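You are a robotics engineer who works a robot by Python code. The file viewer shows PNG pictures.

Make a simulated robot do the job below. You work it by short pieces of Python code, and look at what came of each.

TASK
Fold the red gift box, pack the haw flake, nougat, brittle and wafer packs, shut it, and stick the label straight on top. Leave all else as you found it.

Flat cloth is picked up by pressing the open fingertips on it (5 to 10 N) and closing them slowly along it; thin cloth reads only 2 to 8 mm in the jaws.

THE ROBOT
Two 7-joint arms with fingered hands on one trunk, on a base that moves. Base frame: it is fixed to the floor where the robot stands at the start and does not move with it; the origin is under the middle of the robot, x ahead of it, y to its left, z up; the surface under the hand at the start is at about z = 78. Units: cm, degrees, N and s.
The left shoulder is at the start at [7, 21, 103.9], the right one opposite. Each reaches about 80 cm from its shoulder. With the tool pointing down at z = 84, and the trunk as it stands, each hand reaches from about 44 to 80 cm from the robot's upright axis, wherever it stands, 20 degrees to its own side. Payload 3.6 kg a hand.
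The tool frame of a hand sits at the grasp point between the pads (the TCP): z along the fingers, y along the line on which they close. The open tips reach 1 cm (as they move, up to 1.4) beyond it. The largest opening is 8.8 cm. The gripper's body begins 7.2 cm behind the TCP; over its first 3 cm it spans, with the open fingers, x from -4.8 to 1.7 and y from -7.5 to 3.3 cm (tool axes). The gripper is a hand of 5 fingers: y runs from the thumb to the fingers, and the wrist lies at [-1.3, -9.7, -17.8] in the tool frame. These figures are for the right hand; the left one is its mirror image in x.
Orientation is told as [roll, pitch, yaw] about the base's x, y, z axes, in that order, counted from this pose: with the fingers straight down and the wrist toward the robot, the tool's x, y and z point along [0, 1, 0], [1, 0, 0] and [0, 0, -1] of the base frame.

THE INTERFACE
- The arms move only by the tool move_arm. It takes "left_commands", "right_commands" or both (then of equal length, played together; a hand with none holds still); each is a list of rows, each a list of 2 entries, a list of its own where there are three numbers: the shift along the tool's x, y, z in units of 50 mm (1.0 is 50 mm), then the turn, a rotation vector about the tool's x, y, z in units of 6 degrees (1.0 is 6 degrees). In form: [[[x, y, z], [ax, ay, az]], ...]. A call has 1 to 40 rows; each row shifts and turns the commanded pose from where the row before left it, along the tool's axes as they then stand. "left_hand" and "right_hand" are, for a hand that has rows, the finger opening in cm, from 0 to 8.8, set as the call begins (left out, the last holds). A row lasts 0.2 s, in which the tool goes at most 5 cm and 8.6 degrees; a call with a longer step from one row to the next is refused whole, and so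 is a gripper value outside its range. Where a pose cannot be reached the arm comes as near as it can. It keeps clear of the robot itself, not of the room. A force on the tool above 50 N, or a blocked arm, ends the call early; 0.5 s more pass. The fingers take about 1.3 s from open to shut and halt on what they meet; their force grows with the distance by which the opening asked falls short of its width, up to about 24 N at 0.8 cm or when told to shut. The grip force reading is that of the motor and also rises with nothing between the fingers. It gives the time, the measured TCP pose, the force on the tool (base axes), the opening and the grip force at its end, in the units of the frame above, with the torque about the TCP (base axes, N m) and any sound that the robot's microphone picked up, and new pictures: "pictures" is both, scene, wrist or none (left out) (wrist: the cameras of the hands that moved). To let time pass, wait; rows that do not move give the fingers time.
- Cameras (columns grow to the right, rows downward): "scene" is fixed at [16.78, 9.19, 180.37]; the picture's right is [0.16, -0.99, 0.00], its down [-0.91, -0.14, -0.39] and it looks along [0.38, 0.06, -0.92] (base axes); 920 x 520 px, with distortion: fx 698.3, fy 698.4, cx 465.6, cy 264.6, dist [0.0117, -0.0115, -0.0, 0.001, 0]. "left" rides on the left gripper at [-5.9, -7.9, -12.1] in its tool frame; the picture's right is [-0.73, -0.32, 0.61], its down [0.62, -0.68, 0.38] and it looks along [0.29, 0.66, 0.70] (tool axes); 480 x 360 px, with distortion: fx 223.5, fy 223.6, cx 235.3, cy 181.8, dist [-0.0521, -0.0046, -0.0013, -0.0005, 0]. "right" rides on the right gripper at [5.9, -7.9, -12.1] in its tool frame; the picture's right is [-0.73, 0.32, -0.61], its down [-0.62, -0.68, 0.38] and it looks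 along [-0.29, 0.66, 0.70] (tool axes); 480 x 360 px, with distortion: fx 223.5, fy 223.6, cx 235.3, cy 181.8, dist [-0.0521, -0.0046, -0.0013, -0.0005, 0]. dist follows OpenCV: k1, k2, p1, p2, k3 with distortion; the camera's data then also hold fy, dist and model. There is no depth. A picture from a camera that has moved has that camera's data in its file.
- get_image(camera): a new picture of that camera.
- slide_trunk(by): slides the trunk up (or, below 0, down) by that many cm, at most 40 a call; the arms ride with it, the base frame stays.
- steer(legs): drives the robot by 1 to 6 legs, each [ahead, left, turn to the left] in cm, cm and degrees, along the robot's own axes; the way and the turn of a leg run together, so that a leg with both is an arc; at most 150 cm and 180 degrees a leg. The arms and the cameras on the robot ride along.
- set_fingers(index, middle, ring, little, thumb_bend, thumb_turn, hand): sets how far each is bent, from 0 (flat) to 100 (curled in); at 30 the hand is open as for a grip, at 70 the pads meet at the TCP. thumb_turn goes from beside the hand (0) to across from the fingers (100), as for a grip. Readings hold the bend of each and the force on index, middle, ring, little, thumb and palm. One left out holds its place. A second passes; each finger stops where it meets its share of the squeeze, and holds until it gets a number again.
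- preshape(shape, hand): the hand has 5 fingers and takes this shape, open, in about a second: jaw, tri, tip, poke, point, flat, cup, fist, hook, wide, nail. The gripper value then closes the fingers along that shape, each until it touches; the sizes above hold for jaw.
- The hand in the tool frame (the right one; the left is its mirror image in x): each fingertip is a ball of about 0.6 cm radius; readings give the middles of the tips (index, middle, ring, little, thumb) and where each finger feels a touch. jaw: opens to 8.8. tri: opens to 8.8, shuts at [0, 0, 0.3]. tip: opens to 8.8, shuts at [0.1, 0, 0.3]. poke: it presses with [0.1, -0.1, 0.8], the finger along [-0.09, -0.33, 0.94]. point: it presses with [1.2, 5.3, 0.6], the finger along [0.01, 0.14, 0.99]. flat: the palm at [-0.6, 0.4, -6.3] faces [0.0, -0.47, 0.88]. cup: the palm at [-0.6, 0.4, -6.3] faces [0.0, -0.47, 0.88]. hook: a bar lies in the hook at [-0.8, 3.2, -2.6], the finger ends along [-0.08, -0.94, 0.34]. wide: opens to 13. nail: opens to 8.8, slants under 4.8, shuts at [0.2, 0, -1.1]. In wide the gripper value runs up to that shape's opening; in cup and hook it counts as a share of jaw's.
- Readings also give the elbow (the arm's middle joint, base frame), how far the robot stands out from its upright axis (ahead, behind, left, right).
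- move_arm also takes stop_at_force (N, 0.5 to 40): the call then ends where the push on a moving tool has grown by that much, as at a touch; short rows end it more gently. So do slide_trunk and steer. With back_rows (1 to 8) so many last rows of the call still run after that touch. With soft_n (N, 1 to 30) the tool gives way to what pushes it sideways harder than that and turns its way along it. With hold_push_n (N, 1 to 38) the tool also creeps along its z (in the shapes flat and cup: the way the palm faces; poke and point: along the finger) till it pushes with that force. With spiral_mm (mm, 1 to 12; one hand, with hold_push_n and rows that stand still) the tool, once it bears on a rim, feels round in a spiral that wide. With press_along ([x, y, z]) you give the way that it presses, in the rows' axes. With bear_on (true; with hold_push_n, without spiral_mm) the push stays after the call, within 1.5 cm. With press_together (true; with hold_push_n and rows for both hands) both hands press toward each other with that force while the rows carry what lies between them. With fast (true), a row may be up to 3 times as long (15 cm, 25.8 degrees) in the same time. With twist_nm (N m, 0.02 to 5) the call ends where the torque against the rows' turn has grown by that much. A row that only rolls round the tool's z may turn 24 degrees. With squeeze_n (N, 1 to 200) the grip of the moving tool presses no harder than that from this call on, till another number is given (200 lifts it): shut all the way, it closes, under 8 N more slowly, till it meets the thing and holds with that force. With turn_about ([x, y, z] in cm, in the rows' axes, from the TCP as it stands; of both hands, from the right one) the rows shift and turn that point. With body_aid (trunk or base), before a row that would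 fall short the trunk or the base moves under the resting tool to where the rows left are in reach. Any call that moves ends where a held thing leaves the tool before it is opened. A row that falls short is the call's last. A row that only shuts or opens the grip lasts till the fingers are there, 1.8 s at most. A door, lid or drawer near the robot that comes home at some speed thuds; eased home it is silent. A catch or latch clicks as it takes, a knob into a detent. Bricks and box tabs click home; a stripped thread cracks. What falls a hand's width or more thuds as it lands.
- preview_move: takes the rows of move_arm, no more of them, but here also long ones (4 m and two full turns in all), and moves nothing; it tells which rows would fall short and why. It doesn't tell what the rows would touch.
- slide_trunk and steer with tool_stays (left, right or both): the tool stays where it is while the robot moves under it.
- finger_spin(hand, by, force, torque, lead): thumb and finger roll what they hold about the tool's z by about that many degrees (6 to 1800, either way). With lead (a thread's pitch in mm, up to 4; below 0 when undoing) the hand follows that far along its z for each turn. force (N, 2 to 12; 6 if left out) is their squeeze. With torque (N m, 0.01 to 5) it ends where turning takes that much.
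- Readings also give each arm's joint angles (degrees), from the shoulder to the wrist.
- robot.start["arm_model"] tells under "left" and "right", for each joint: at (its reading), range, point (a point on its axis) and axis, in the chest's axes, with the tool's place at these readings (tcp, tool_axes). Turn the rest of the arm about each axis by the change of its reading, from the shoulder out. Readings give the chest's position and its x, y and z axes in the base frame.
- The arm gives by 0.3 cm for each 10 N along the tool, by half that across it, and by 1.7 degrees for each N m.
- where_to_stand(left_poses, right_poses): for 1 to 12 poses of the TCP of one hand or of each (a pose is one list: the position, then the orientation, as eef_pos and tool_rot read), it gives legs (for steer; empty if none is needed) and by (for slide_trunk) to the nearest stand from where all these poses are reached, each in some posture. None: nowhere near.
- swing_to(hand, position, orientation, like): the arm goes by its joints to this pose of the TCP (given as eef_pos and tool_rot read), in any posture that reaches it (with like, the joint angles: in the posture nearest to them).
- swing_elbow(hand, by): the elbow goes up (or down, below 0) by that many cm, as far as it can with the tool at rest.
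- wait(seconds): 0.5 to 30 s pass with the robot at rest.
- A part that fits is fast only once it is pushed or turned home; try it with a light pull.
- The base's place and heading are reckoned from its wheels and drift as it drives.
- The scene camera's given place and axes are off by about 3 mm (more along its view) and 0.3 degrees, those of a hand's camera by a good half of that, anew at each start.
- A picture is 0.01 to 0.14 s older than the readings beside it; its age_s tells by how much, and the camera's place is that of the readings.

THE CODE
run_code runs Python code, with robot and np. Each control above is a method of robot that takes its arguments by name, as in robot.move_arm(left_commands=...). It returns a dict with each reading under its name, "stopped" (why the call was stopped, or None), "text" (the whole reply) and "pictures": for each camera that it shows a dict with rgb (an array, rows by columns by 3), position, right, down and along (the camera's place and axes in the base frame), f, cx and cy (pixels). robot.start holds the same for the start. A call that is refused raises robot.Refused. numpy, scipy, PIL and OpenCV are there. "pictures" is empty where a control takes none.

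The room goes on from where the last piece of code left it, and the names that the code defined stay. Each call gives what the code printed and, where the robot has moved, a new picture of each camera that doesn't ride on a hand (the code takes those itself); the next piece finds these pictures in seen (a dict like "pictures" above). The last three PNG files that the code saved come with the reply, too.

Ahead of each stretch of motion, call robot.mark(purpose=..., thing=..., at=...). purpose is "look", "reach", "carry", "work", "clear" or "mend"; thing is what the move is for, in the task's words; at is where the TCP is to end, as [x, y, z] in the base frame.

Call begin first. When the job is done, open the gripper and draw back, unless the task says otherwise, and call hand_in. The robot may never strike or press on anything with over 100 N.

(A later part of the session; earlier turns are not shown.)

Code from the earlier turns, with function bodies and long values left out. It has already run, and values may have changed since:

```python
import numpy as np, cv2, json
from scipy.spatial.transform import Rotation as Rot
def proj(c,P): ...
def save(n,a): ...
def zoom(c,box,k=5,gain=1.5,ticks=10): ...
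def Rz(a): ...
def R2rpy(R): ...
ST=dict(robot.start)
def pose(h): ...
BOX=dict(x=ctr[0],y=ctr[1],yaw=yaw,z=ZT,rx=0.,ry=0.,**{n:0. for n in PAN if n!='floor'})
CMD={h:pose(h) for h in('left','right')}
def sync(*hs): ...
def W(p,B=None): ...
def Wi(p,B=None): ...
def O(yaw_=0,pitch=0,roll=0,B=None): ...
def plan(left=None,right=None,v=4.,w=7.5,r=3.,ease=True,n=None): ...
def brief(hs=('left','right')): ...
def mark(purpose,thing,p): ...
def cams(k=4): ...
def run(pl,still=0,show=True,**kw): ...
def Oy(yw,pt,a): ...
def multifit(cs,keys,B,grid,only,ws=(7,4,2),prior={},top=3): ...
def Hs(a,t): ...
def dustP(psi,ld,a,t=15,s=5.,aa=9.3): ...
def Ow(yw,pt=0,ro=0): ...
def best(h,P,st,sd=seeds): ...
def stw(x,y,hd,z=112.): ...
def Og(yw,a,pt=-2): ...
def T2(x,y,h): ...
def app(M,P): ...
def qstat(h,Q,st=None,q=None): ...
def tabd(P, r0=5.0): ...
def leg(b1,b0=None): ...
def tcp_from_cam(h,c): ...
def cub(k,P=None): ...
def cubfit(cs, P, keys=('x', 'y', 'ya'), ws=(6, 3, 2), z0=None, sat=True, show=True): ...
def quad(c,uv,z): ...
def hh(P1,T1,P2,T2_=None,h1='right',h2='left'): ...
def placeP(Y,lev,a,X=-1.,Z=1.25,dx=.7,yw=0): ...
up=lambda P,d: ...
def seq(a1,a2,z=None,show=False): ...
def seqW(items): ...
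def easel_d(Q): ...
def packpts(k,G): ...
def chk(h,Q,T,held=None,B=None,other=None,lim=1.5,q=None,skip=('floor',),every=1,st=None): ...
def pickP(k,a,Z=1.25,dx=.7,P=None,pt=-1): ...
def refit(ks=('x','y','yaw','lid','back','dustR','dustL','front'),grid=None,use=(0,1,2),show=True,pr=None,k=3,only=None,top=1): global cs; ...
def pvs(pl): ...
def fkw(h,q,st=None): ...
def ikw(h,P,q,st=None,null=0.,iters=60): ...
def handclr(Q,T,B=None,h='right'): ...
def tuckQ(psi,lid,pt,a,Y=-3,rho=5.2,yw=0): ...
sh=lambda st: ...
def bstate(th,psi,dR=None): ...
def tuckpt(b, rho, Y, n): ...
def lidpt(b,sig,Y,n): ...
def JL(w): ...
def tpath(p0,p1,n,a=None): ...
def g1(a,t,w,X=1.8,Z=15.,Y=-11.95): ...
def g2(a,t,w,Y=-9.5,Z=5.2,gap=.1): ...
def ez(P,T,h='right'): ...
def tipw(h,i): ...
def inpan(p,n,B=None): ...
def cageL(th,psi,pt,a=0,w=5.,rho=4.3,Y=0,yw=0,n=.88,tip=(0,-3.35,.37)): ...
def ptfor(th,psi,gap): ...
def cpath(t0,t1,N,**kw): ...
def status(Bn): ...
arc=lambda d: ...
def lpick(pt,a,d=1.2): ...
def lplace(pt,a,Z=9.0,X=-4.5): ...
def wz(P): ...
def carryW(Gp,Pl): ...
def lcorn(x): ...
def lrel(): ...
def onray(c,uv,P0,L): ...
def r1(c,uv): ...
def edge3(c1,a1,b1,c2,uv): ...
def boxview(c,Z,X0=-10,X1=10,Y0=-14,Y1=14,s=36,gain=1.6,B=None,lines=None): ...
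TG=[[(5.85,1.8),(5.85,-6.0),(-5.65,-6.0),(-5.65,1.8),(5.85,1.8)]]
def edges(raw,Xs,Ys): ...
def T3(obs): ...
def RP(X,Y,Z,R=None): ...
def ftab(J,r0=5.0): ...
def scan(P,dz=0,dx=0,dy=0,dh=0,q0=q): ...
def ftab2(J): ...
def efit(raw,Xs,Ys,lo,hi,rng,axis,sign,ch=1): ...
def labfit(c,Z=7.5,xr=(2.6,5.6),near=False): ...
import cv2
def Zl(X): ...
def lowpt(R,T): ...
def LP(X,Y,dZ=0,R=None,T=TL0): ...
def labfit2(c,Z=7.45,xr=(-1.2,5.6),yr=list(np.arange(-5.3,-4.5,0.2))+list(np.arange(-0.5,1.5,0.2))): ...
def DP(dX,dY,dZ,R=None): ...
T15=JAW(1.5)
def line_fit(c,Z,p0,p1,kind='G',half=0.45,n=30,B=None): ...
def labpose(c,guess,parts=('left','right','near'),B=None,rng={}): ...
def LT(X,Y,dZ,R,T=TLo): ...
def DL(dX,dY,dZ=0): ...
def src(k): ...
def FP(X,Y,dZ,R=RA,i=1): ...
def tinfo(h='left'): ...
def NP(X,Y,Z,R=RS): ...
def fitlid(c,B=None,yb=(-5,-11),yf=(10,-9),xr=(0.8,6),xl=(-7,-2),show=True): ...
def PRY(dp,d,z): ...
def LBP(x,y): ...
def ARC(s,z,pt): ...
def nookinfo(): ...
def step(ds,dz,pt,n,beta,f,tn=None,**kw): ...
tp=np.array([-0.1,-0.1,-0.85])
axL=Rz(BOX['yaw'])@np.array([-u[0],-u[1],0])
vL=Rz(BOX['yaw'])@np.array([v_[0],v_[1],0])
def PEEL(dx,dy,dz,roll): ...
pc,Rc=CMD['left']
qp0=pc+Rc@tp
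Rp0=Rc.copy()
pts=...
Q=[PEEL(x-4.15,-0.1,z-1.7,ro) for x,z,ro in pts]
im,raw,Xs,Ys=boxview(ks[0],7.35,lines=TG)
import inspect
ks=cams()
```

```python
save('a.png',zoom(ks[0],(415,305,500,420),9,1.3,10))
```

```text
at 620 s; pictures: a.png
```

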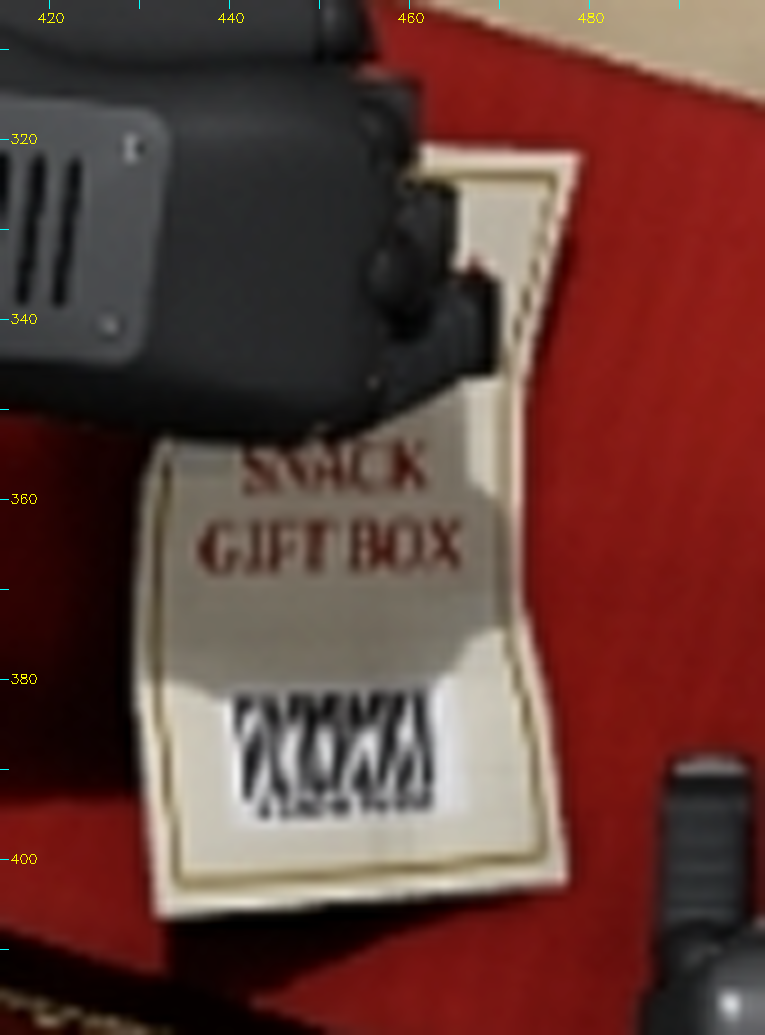

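```python
s_,l_c,r_c=ks
NRp=T3([(s_,(477.5,402.7)),(r_c,(183.5,214.3))]); print('NR',NRp,T3([(s_,(477.5,402.7)),(l_c,(345,128))]))
NLp=T3([(s_,(432,406.3)),(r_c,(144.3,98))]); print('NL',NLp,T3([(s_,(432,406.3)),(l_c,(358,107.3))]))
FRp=T3([(s_,(479,321.7)),(r_c,(207,152))]); print('FR',FRp)
print('R1',T3([(s_,(472.5,373)),(r_c,(182,182))]),'R2',T3([(s_,(472.8,348)),(r_c,(190.5,167))]))
print(np.linalg.norm(NRp[0]-NLp[0]),np.linalg.norm(NRp[0]-FRp[0]))
p,R=pose('left'); print('pinch',Wi(p+R@tp), 'axes in box frame',(Rz(BOX['yaw']).T@R).round(2))
tinfo('left')
print(Wi(qp0),(Rz(BOX['yaw']).T@Rp0).round(3),Rz(BOX['yaw']).T@axL,Rz(BOX['yaw']).T@vL)
```

```text
NR (array([-4.75, -7.06,  7.41]), array([0.02, 0.02])) (array([-4.78, -7.05,  6.4 ]), array([0.23, 0.23]))
NL (array([-7.84, -1.77, 11.78]), array([0.01, 0.01])) (array([-7.74, -1.76, 11.59]), array([0.06, 0.06]))
FR (array([ 5.36, -4.11, 10.57]), array([0.06, 0.06]))
R1 (array([-1.17, -5.16,  8.  ]), array([0.1, 0.1])) R2 (array([ 2.04, -4.3 ,  8.77]), array([0.01, 0.01]))
7.525230893467653 10.995462700587002
pinch [ 1.66000159 -0.77540558 14.23805278] axes in box frame [[ 0.9   0.06  0.44]
 [ 0.14 -0.98 -0.15]
 [ 0.42  0.2  -0.89]]
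[-0.34, 0.16, -0.91] [-0.11, -0.66, -1.17] [0.1, -0.31, 0.25] [12.7, 0.0, 0.0, 0.1, 13.0, 0.1]
tips [[1.43, -1.05, 14.24], [1.48, -0.18, 14.41]]
touch [[1.71, -0.82, 14.13], None, None, None, [1.68, -0.71, 14.13]] [[-0.11, -0.07, -0.73], None, None, None, [-0.12, -0.18, -0.75]]
[ 3.34825115 -0.38240753  9.2005149 ] [[ 0.977  0.112  0.181]
 [ 0.146 -0.971 -0.189]
 [ 0.155  0.211 -0.965]] [-0.144  0.99   0.   ] [0.99  0.144 0.   ]
at 620 s; pictures: none, as the robot has not moved
```

```python
from scipy.optimize import least_squares
aL,bL=3.8,2.55
def RX(a): return Rot.from_rotvec([np.radians(a),0,0]).as_matrix()
def RY(a): return Rot.from_rotvec([0,np.radians(a),0]).as_matrix()
def tiles(x):
    # root: far spine tile. x: pos3, rotvec3(deg), spine2 (up +), sides 6 (up +) order far L,R, mid L,R, near L,R
    T={}; p=np.array(x[:3]); R=Rot.from_rotvec(np.radians(x[3:6])).as_matrix(); T[2,0]=(p,R)
    for i,a in ((1,x[6]),(0,x[7])):
        h=p+R@[-aL/2,0,0]; R=R@RY(a); p=h+R@[-aL/2,0,0]; T[i,0]=(p,R)
    k=8
    for i in (2,1,0):
        for j in (1,-1):
            p,R=T[i,0]; h=p+R@[0,j*bL/2,0]; R2=R@RX(j*x[k]); T[i,j]=(h+R2@[0,j*bL/2,0],R2); k+=1
    return T
def vert(T,i,j):  # i 0..3, j 0..3 (right to left)
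    o=[]
    for ti in (i-1,i):
        for tj in (j-2,j-1):
            if (ti,tj) in T:
                p,R=T[ti,tj]; o.append(p+R@[(i-ti-.5)*aL,(j-tj-1.5)*bL,0])
    return np.mean(o,0)
def pj(c,P): return np.array(proj(c,np.array([W(P)]))).reshape(2)
OB=[(s_,(0,0),(477.5,402.7)),(r_c,(0,0),(183.5,214.3)),(s_,(0,3),(432,406.3)),(r_c,(0,3),(144.3,98)),(l_c,(0,3),(358,107.3)),(s_,(3,0),(479,321.7)),(r_c,(3,0),(207,152)),(r_c,(3,3),(213,84)),(s_,(1,0),(472.5,373)),(s_,(2,0),(472.8,348)),(r_c,(2,0),(190.5,167)),(l_c,(2,3),(279,211))]
pin=np.array([1.70,-0.77,14.13])
def res(x):
    T=tiles(x); o=[]
    for c,(i,j),uv in OB: o+=list((pj(c,vert(T,i,j))-uv)*(1 if c is s_ else .5)*(1 if i in(0,3) else .5))
    p,R=T[2,1]; o.append(((pin-p)@R[:,2])/0.1)
    o+=list(np.array(x[9:])/10)
    return np.array(o)
x0=[4,-2,12,30,-25,0,10,10,55,0,0,0,0,0]
f=least_squares(res,x0); print(f.x.round(1)); print(f.fun.round(1))
T=tiles(f.x); p,R=T[2,1]; print('pinch in tile',R.T@(pin-p))
pl,Rl=pose('left'); Rlb=Rz(BOX['yaw']).T@Rl
print('tile axes in tool',(Rlb.T@R).round(2)); print('far spine axes',T[2,0][1].round(2))
def drawm(c,T,box,k):
    o=zoom(c,box,k,1.4,0)
    for i in range(4):
        for j in range(4):
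            for (i2,j2) in ((i+1,j),(i,j+1)):
                if i2<4 and j2<4:
                    a=(pj(c,vert(T,i,j))-box[:2]+.5)*k; b=(pj(c,vert(T,i2,j2))-box[:2]+.5)*k
                    cv2.line(o,tuple(int(v) for v in a),tuple(int(v) for v in b),(0,255,0),1)
    return o
save('a.png',drawm(s_,T,(415,305,500,420),7)); save('b.png',drawm(r_c,T,(130,70,250,230),5)); save('c.png',drawm(l_c,T,(180,90,380,270),4))
```

```text
[  2.1  -1.5  11.9  43.1 -35.2  13.5  23.1  22.   52.5  -4.7  -3.2   3.1   3.4   0.8]
[ 0.3 -0.6 -0.1  0.7 -0.4 -0.8 -0.3  0.2 -0.1 -0.7 -0.4  0.3  0.8 -0.4 -0.3  0.4 -0.1  1.1 -0.2 -0.4 -0.4  0.2 -1.   0.6 -0.  -0.5 -0.3  0.3  0.3  0.1]
pinch in tile [ 1.02161811 -0.14804581 -0.00103816]
tile axes in tool [[ 0.97 -0.22 -0.13]
 [ 0.18  0.24  0.95]
 [-0.18 -0.95  0.27]]
far spine axes [[ 0.8  -0.41 -0.44]
 [-0.01  0.71 -0.7 ]
 [ 0.6   0.57  0.57]]
at 620 s; pictures: a.png, b.png, c.png
```

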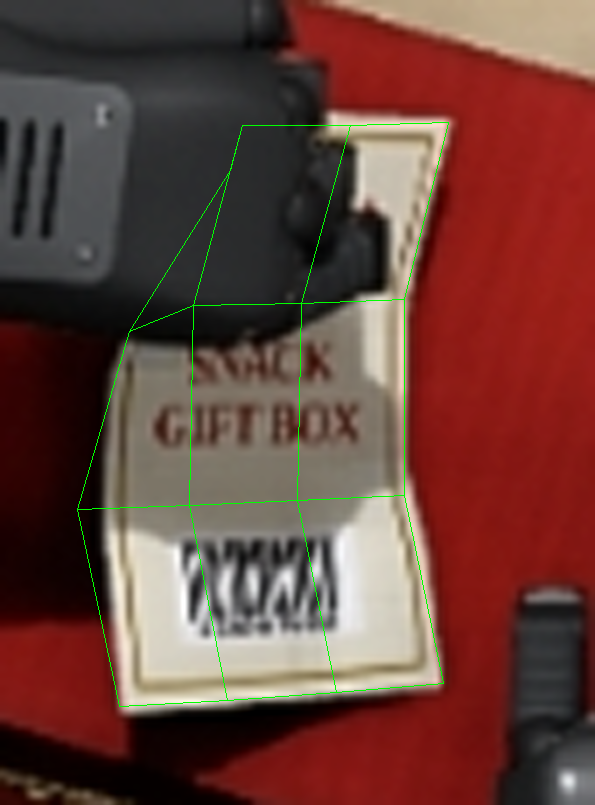

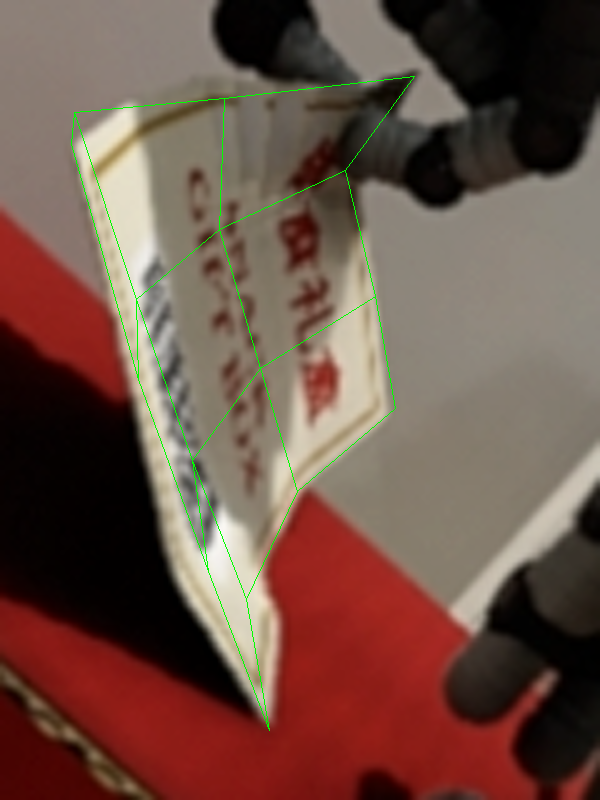

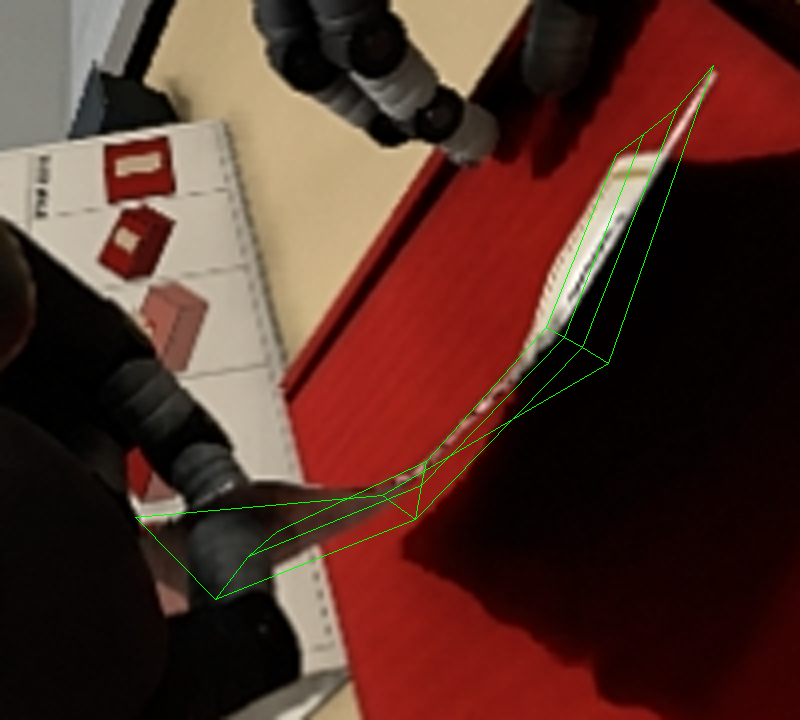

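```python
def PIN(q,yaw,pitch=-13,roll=0):
    R=O(yaw,pitch,roll); return (W(q)-R@tp,R)
print(R2rpy(Rz(BOX['yaw']).T@O(-87,-13,5)))
sync('left')
P1=PIN((3.4,-0.3,12.0),-87,-13,12); P2=PIN((4.4,-0.3,9.5),-87,-13,2)
pl=plan(left=[P1,P2],v=0.8,w=3,r=1.5); print(len(pl['left']),pvs(pl),qstat('left',pl['left']))
Tl=ST['left_fingertips']
print(handclr(pl['left'],Tl,h='left'),hh(pose('right'),ST['right_fingertips'],P2,Tl))
```

```text
[  5. -13. -87.]
10 every row is in reach {'minm': 22, 'maxe': np.float64(0.0), 'maxdq': 4, 'end': [59, 45, -70, 84, 115, -59, -71], 'elbz': 105}
(1.4, 9, 'index', 'lid') (8.6, 'index', 'index')
at 620 s; pictures: scene
```

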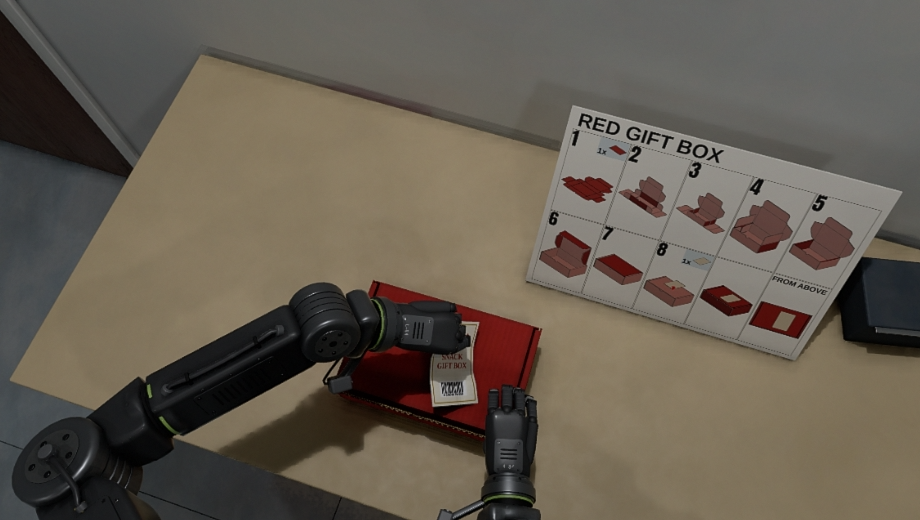

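```python
mark('mend','label',P2[0])
r=run(pl,still=2,stop_at_force=4)
brief(); tinfo('left')
ks=cams()
save('a.png',boxview(ks[0],7.4,X0=-12,X1=11,lines=TG)[0])
save('b.png',zoom(ks[1],(0,0,480,360),2,1.3,0))
save('c.png',zoom(ks[2],(100,60,300,260),4,1.5,10))
```

```text
t 622.9 stopped: None ["left joints allow a turn about the tool's z of: [70.0, -230.0]", 'stops so far: 1, the hardest at 52 N']
left box [ 4.31 -0.68  8.61] rpy [  1.9 -12.8 -87.3] err [-0.25 -0.07 -0.09] 0.4 F [0.0, 0.1, -0.1] w 0.0 ff [13.3, 0.0, 0.0, 0.0, 13.3, 0.0] q [52, 43, -58, 85, 107, -65, -68]
left box [ 4.31 -0.68  8.61] rpy [  1.9 -12.8 -87.3] err [-0.25 -0.07 -0.09] 0.4 F [0.0, 0.1, -0.1] w 0.0 ff [13.3, 0.0, 0.0, 0.0, 13.3, 0.0] q [52, 43, -58, 85, 107, -65, -68]
right box [-4.36 -9.57  8.6 ] rpy [  0.3 -39.9  14.6] err [-0.09  0.06 -0.24] 0.5 F [1.7, -0.1, 17.2] w 1.8 ff [0.1, 0.0, 0.0, 0.0, 17.8, 0.0] q [23, 20, -78, 120, 134, 79, -107]
[-0.34, 0.16, -0.91] [-0.11, -0.66, -1.17] [0.2, -0.24, -0.1] [13.3, 0.0, 0.0, 0.0, 13.3, 0.0]
tips [[3.94, -0.66, 9.52], [4.12, 0.21, 9.6]]
touch [[4.16, -0.45, 9.22], None, None, None, [4.22, -0.36, 9.34]] [[-0.11, -0.1, -0.66], None, None, None, [-0.05, -0.16, -0.79]]
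at 623 s; pictures: scene, a.png, b.png, c.png
```

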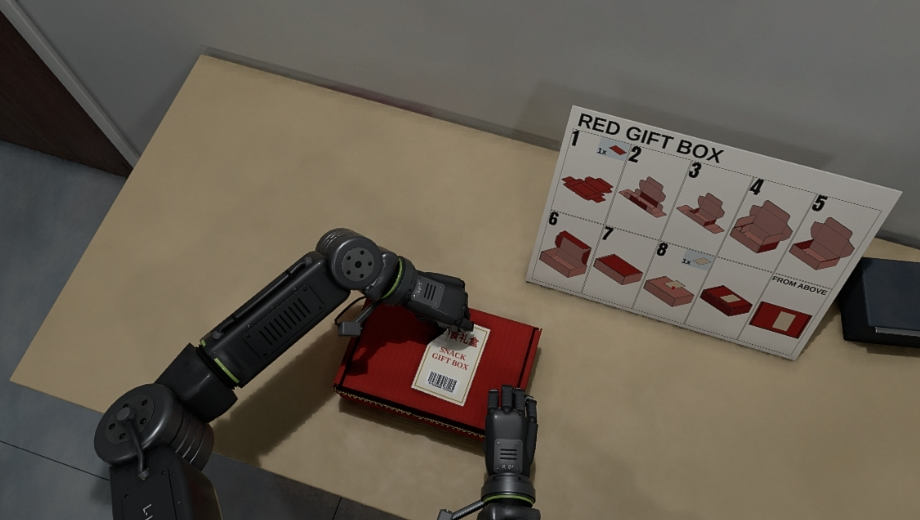

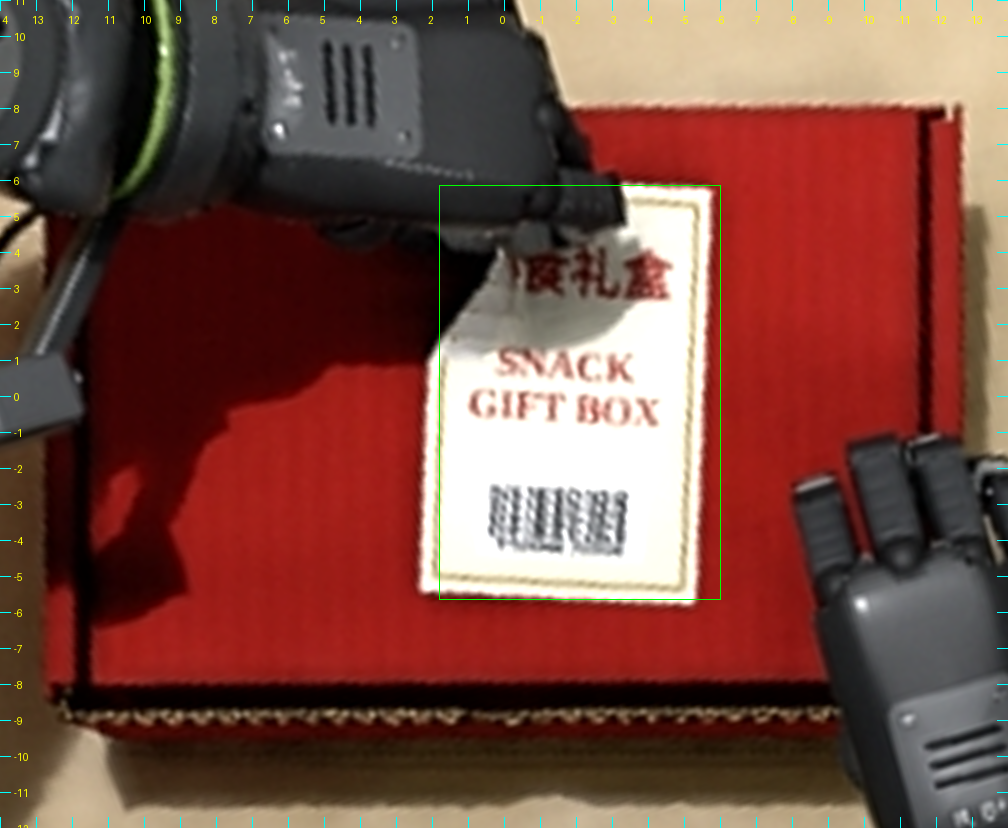

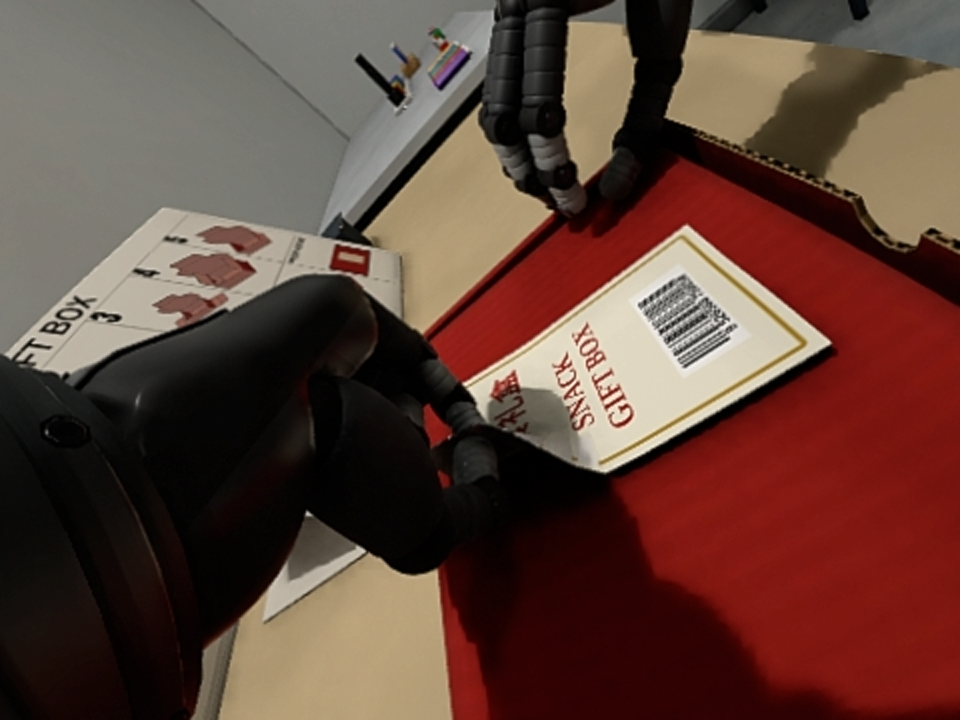

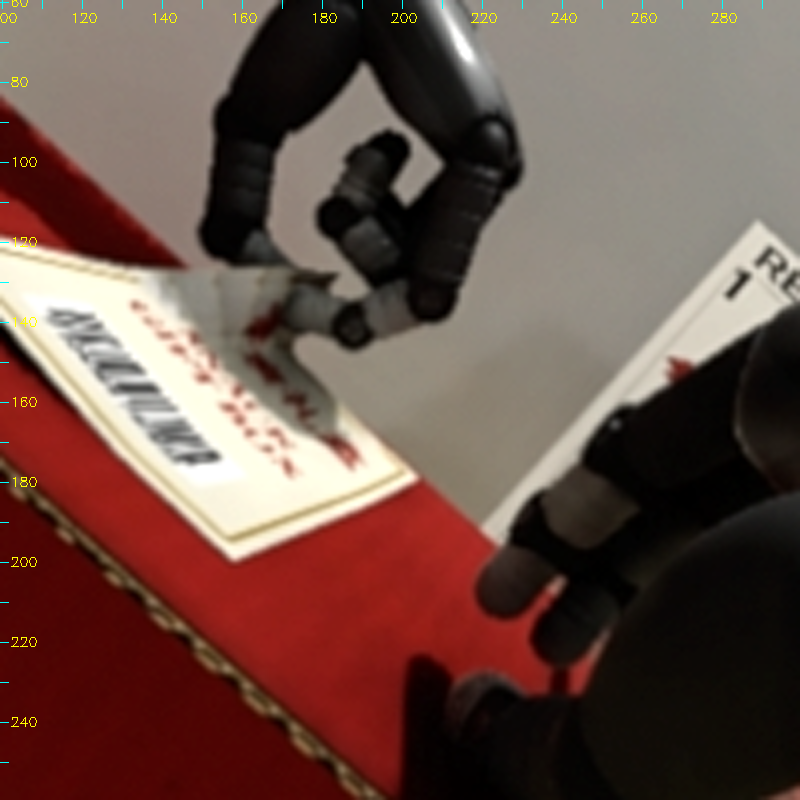

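```python
def lidm(c):
    print('front',line_fit(c,7.15,(-7.87,10),(-7.87,-7),'R',0.4))
    print('back',line_fit(c,7.55,(8.05,-3),(8.05,-11),'G',0.4))
    print('right',line_fit(c,lambda X:Zl(X),(7,-11.5),(0,-11.5),'R',0.3))
    print('left',line_fit(c,lambda X:Zl(X),(-7,11.5),(-1,11.5),'R',0.3))
lidm(ks[0])
g=(0.1,-1.7,-2.2)
print(labpose(ks[0],g,('left','right','near','far'),rng={'left':(0,0.55),'far':(0.72,1)}))
print(labpose(ks[1],g,('right','near'),rng={'right':(0,0.8)}))
print(labpose(ks[2],g,('right',),rng={'right':(0,1)}))
save('a.png',zoom(ks[0],(400,310,500,420),8,1.0,10))
```

```text
front ([-7.92, 1.5], 0.28, 0.022)
back ([8.01, -7.0], 0.3, 0.023)
right ([3.5, -11.5], 0.13, 0.019)
left ([-3.73, 11.53], -0.11, 0.028)
{'left': ([-2.42, 3.85], -2.33, 0.018), 'right': ([-0.02, -3.82], -2.25, 0.013), 'near': ([-5.68, 0.02], -2.94, 0.016), 'far': ([5.79, -2.45], -3.26, 0.021)}
{'right': ([-1.47, -3.56], -2.32, 0.004), 'near': ([-5.63, 0.0], -1.32, 0.012)}
{'right': ([-0.4, -3.75], -2.2, 0.01)}
at 623 s; pictures: a.png
```

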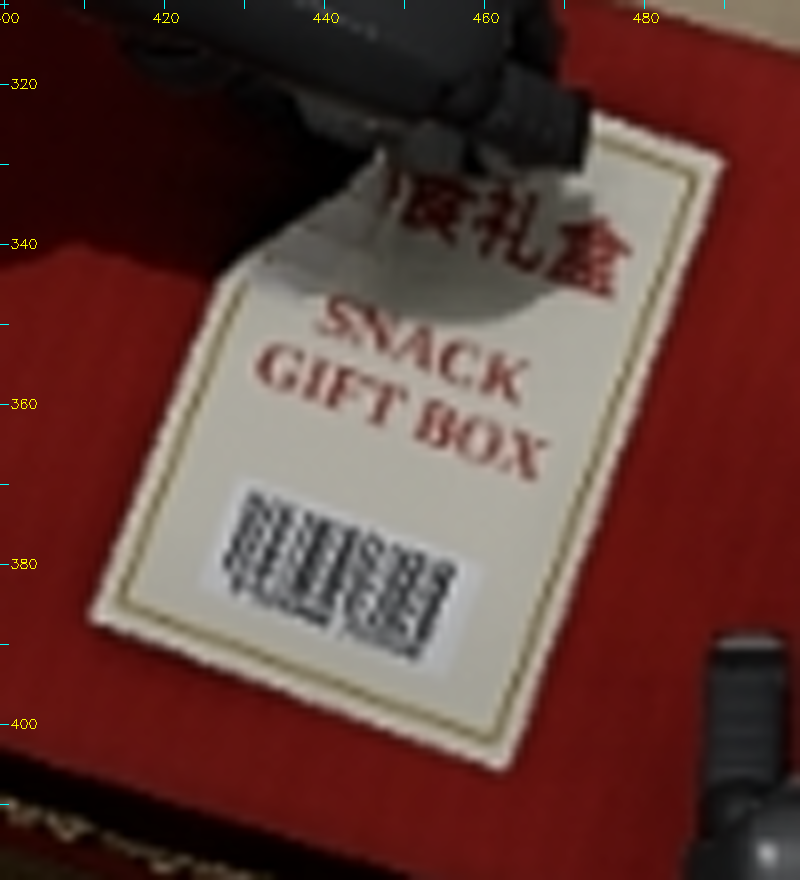

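```python
p,R=CMD['left']; q=Wi(p+R@tp); print(q)
P3=PIN(q+np.array([-0.05,-0.25,-0.55]),-84.4,-13,2)
pl=plan(left=[P3],v=0.3,w=1,r=1.5); print(len(pl['left']))
mark('mend','label',P3[0])
r=run(pl,still=2,stop_at_force=4)
tinfo('left')
ks=cams()
lidm(ks[0])
g=(0.12,-2.1,0)
print(labpose(ks[0],g,('left','right','near','far'),rng={'left':(0,0.55),'far':(0.72,1)}))
print(labpose(ks[1],g,('right','near'),rng={'right':(0,0.8)}))
print(labpose(ks[2],g,('right',),rng={'right':(0,1)}))
save('a.png',boxview(ks[0],7.4,X0=-12,X1=11,lines=TG)[0])
save('b.png',zoom(ks[1],(0,0,480,360),2,1.3,0))
save('c.png',zoom(ks[2],(100,60,300,260),4,1.5,10))
```

```text
[ 4.4 -0.3  9.5]
5
t 624.6 stopped: stopped in row 6 (left hand): the force on the tool changed by as much as was asked; the commanded pose now lies on the row's line, as far along as the tool got ["left joints allow a turn about the tool's z of: [80.0, -230.0]", 'stops so far: 1, the hardest at 52 N', "stopped in row 6 (left hand): the force on the tool changed by as much as was asked; the commanded pose now lies on the row's line, as far along as the tool got"]
left box [ 4.53 -0.69  8.23] rpy [  1.9 -12.8 -84.6] err [0.04 0.13 0.08] 0.3 F [1.8, 0.8, -1.7] w 0.0 ff [13.2, 0.0, 0.1, 0.0, 13.6, 0.0] q [51, 43, -58, 86, 105, -63, -66]
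[-0.34, 0.16, -0.91] [-0.11, -0.66, -1.17] [0.2, -0.24, -0.1] [13.2, 0.0, 0.1, 0.0, 13.6, 0.0]
tips [[4.16, -0.68, 9.14], [4.3, 0.19, 9.22]]
touch [[4.31, -0.46, 8.87], None, None, None, [4.17, -0.32, 8.87]] [[-0.18, -0.1, -0.69], None, None, None, [-0.3, -0.25, -0.73]]
front ([-7.93, 1.5], 0.2, 0.022)
back ([8.0, -7.0], 0.32, 0.024)
right ([3.5, -11.5], 0.14, 0.019)
left ([-4.22, 11.52], -0.33, 0.031)
{'left': ([-2.4, 4.07], -1.42, 0.014), 'right': ([0.01, -3.63], -1.09, 0.017), 'near': ([-5.71, 0.12], -1.56, 0.02), 'far': ([5.68, -2.45], -1.54, 0.021)}
{'right': ([-1.33, -3.57], -0.64, 0.012), 'near': ([-5.72, 0.0], -1.71, 0.004)}
{'right': ([0.04, -3.58], -0.82, 0.006)}
at 625 s; pictures: scene, a.png, b.png, c.png
```

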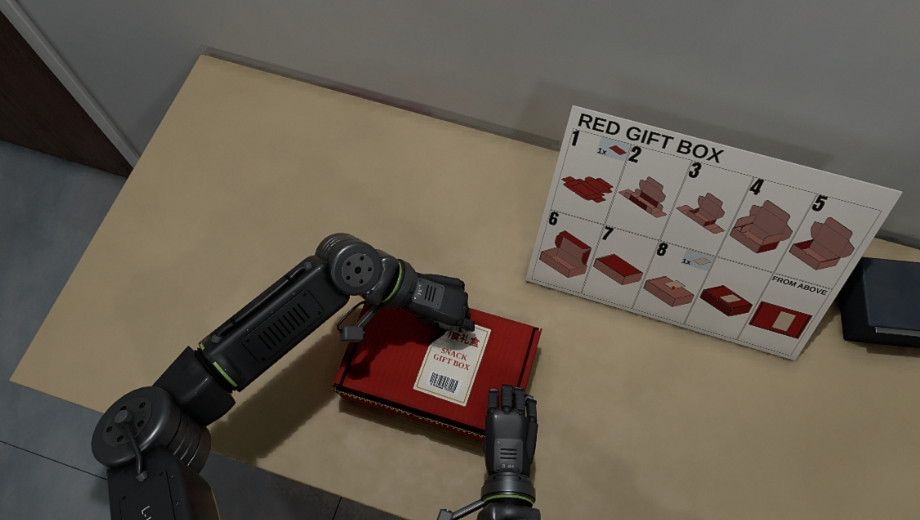

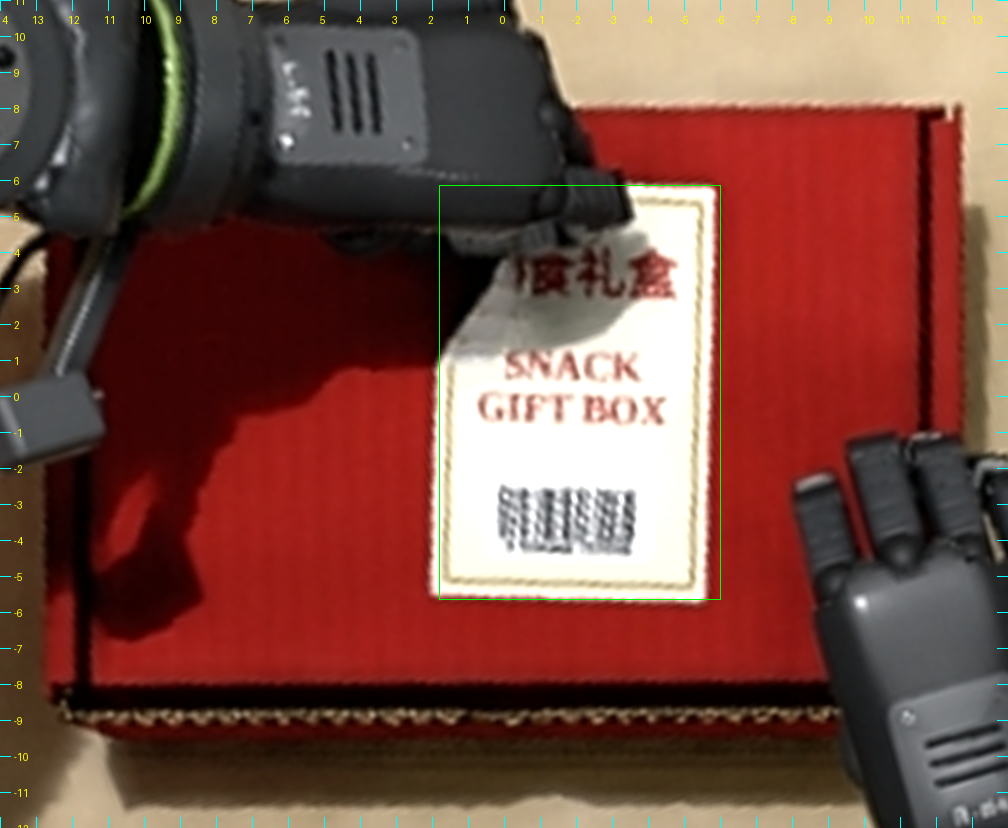

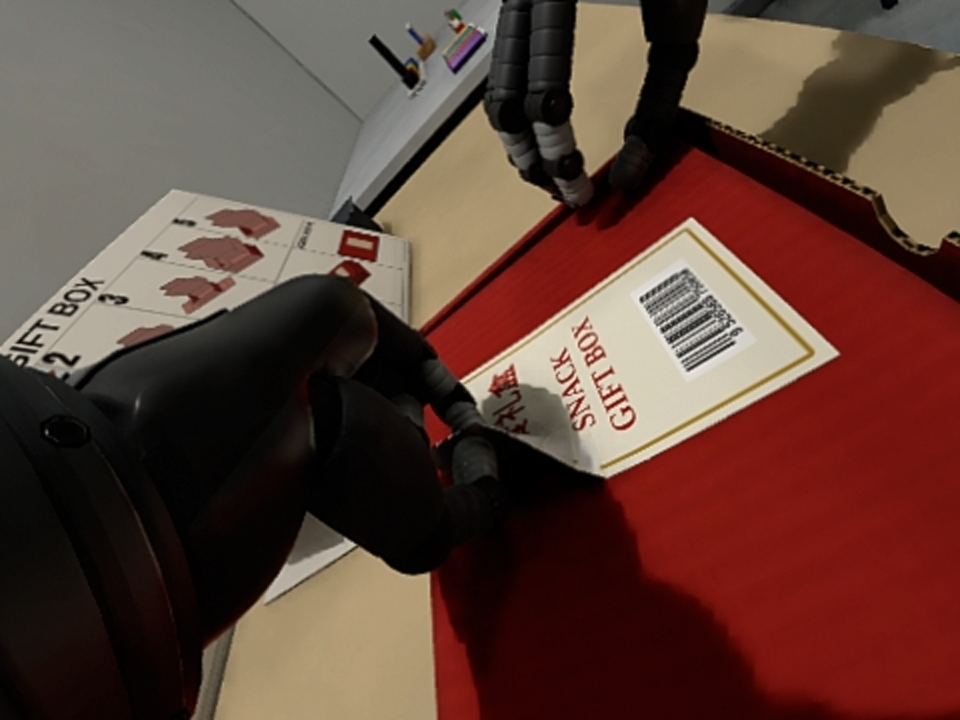

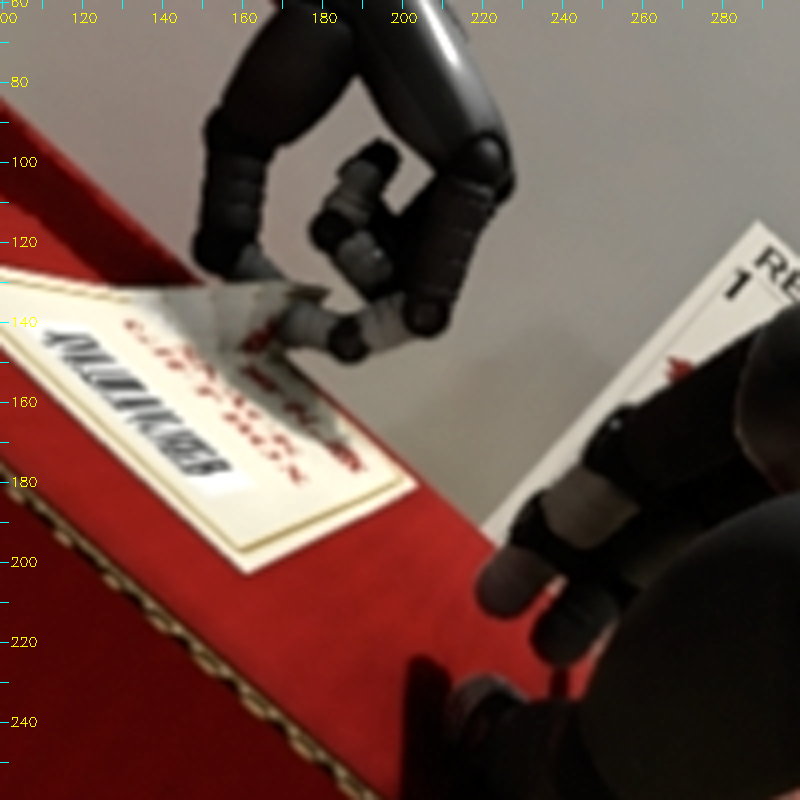

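```python
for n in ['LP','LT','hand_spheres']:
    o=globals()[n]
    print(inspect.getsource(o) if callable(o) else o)
print(np.array(ST['right_fingertips']),T15)
tinfo('right')
Tr=np.array(ST['right_fingertips'])
for yw,pt,rl in [(15,-40,0),(25,-40,0),(15,-45,0),(25,-45,0),(30,-50,0)]:
    R=O(yw,pt,rl); print(yw,pt,rl,lowpt(R,Tr)[1:])
    def TH(X,Y,dz=0,R=R): return (W([X,Y,Zl(X)+0.8+dz])-R@Tr[4],R)
    sync('right')
    Q=plan(right=[up(CMD['right'],1.5),TH(-3.7,-1.8,1.2),TH(-3.7,-1.8),TH(3.9,-1.9),TH(3.9,.7),TH(-3.7,.7),TH(-3.7,-4.4),TH(3.9,-4.5)],v=1,r=.5)['right']
    print(qstat('right',Q),hh(TH(-3.7,-1.8),Tr,pose('left'),ST['left_fingertips']),handclr(Q[8:],Tr))
```

```text
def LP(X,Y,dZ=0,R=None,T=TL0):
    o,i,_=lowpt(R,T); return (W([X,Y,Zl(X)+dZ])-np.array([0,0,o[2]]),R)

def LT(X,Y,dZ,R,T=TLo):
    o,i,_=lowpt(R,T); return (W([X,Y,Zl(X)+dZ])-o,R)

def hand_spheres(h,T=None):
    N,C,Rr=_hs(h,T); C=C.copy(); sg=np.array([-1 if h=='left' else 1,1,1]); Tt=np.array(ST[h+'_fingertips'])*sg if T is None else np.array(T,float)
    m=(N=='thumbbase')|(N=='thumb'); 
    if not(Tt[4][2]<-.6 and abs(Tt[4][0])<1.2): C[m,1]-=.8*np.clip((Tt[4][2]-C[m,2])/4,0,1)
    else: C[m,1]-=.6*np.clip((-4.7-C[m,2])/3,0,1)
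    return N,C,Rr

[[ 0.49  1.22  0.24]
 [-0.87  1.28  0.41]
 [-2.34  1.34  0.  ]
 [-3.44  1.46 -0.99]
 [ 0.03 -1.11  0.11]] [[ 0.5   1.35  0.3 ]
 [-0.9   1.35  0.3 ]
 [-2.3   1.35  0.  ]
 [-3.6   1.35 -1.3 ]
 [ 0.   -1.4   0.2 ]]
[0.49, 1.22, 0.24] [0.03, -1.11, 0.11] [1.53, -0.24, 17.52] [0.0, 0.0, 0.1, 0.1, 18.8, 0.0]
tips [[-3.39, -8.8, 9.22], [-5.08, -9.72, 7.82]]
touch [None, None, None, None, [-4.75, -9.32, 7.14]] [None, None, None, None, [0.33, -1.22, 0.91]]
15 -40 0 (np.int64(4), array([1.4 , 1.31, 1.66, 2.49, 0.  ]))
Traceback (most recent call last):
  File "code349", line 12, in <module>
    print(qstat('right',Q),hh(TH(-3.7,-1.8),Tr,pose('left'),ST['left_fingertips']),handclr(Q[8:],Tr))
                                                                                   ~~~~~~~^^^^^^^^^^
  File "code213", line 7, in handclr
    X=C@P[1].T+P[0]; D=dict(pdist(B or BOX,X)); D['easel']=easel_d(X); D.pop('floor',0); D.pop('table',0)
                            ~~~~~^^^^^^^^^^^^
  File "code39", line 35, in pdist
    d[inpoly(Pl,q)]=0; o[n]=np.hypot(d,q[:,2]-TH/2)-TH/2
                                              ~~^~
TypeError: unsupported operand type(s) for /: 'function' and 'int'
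at 625 s; pictures: none, as the robot has not moved
```

```python
TH=0.17
def THB(X,Y,dz,R): return (W([X,Y,Zl(X)+0.75+dz])-R@Tr[4],R)
for yw,pt,rl in [(15,-40,0),(25,-40,0),(15,-33,0),(25,-33,0),(35,-40,0)]:
    R=O(yw,pt,rl); print(yw,pt,rl,lowpt(R,Tr)[1:])
    sync('right')
    Q=plan(right=[up(CMD['right'],1.5)]+[THB(*a,R) for a in [(-3.7,-1.8,1.2),(-3.7,-1.8,0),(3.9,-1.9,0),(3.9,.7,0),(-3.7,.7,0),(-3.7,-4.4,0),(3.9,-4.5,0)]],v=1,r=.5)['right']
    print(qstat('right',Q),hh(THB(-3.7,-1.8,0,R),Tr,pose('left'),ST['left_fingertips']),handclr(Q[8:],Tr))
```

```text
15 -40 0 (np.int64(4), array([1.4 , 1.31, 1.66, 2.49, 0.  ]))
{'minm': 17, 'maxe': np.float64(0.0), 'maxdq': 24, 'end': [13, 0, -51, 101, 134, 55, -126], 'elbz': 86} (3.1, 'index', 'little') (-0.2, 25, 'thumb', 'lid')
25 -40 0 (np.int64(4), array([1.4 , 1.31, 1.66, 2.49, 0.  ]))
{'minm': 17, 'maxe': np.float64(0.0), 'maxdq': 24, 'end': [20, 9, -57, 104, 147, 51, -125], 'elbz': 86} (3.2, 'index', 'little') (-0.2, 26, 'thumb', 'lid')
15 -33 0 (np.int64(4), array([1.16, 1.05, 1.43, 2.32, 0.  ]))
{'minm': 14, 'maxe': np.float64(0.0), 'maxdq': 24, 'end': [13, -4, -48, 102, 142, 59, -136], 'elbz': 86} (2.7, 'index', 'little') (-0.2, 25, 'thumb', 'lid')
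25 -33 0 (np.int64(4), array([1.16, 1.05, 1.43, 2.32, 0.  ]))
{'minm': 8, 'maxe': np.float64(0.0), 'maxdq': 24, 'end': [18, 4, -50, 105, 156, 55, -139], 'elbz': 86} (2.8, 'index', 'little') (-0.2, 26, 'thumb', 'lid')
35 -40 0 (np.int64(4), array([1.4 , 1.31, 1.66, 2.49, 0.  ]))
{'minm': 9, 'maxe': np.float64(0.0), 'maxdq': 24, 'end': [45, 22, -82, 105, 155, 51, -101], 'elbz': 86} (3.2, 'middle', 'little') (-0.2, 26, 'thumb', 'lid')
at 625 s; pictures: none, as the robot has not moved
```

```python
print(ST['right_elbow'])
RT=O(15,-40,0)
sync('right')
Pt=THB(-3.5,-1.8,0.3,RT)
pl=plan(right=[up(CMD['right'],1.8),THB(-3.5,-1.8,1.6,RT),Pt],v=1.6,r=1.2); print(len(pl['right']),pvs(pl))
mark('reach','label',Pt[0])
r=run(pl)
dnR=(RT.T@np.array([0,0,-1.])).round(3).tolist()
mark('work','label',THB(-3.5,-1.8,0,RT)[0])
r=run({'right':[CMD['right']]*6},hold_push_n=14,press_along=dnR,bear_on=True)
tinfo('right'); brief()
ks=cams()
lidm(ks[0])
save('a.png',boxview(ks[0],7.4,X0=-12,X1=11,lines=TG)[0])
save('b.png',zoom(ks[1],(0,0,480,360),2,1.3,0))
save('c.png',zoom(ks[2],(0,0,480,360),2,1.3,0))
```

```text
[11.73, -24.54, 89.87]
9 every row is in reach
t 627.0 stopped: None ["right joints allow a turn about the tool's z of: [20.0, -40.0]", 'stops so far: 1, the hardest at 52 N']
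right box [-3.08 -1.75  8.78] rpy [ -0.5 -39.4  15.2] err [-0.35 -0.08 -0.3 ] 0.7 F [-8.9, -5.5, 6.8] w 1.3 ff [0.0, 0.1, 0.1, 0.0, 36.2, 0.0] q [15, 2, -68, 106, 129, 70, -118]
t 628.9 stopped: None ["right joints allow a turn about the tool's z of: [20.0, -40.0]", 'stops so far: 1, the hardest at 52 N']
right box [-2.76 -1.22  8.34] rpy [  0.4 -40.4  14.7] err [ 0.04  0.4  -0.74] 0.5 F [1.6, 8.0, 19.1] w 1.6 ff [0.0, 0.0, 0.0, 0.0, 18.1, 0.0] q [15, 2, -68, 105, 127, 68, -115]
[0.49, 1.22, 0.24] [0.12, -0.6, 0.05] [0.31, 3.9, 10.7] [0.0, 0.0, 0.0, 0.0, 18.1, 0.0]
tips [[-1.84, -0.47, 8.95], [-3.2, -1.21, 7.91]]
touch [None, None, None, None, [-2.93, -0.92, 7.42]] [None, None, None, None, [0.33, -0.66, 0.64]]
left box [ 4.41 -0.7   8.28] rpy [  2.2 -12.8 -84.8] err [-0.12  0.01  0.05] 0.3 F [4.2, -0.5, 3.3] w 0.0 ff [18.2, 0.0, 0.0, 0.0, 20.8, 0.0] q [51, 43, -58, 86, 105, -63, -66]
right box [-2.76 -1.22  8.34] rpy [  0.4 -40.4  14.7] err [ 0.04  0.4  -0.74] 0.5 F [1.6, 8.0, 19.1] w 1.6 ff [0.0, 0.0, 0.0, 0.0, 18.1, 0.0] q [15, 2, -68, 105, 127, 68, -115]
front ([-8.0, 1.29], 0.38, 0.208)
back ([7.96, -6.94], 0.64, 0.159)
right ([3.5, -11.57], 0.49, 0.193)
left ([-4.0, 11.5], -1.24, 0.177)
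at 629 s; pictures: scene, a.png, b.png, c.png
```

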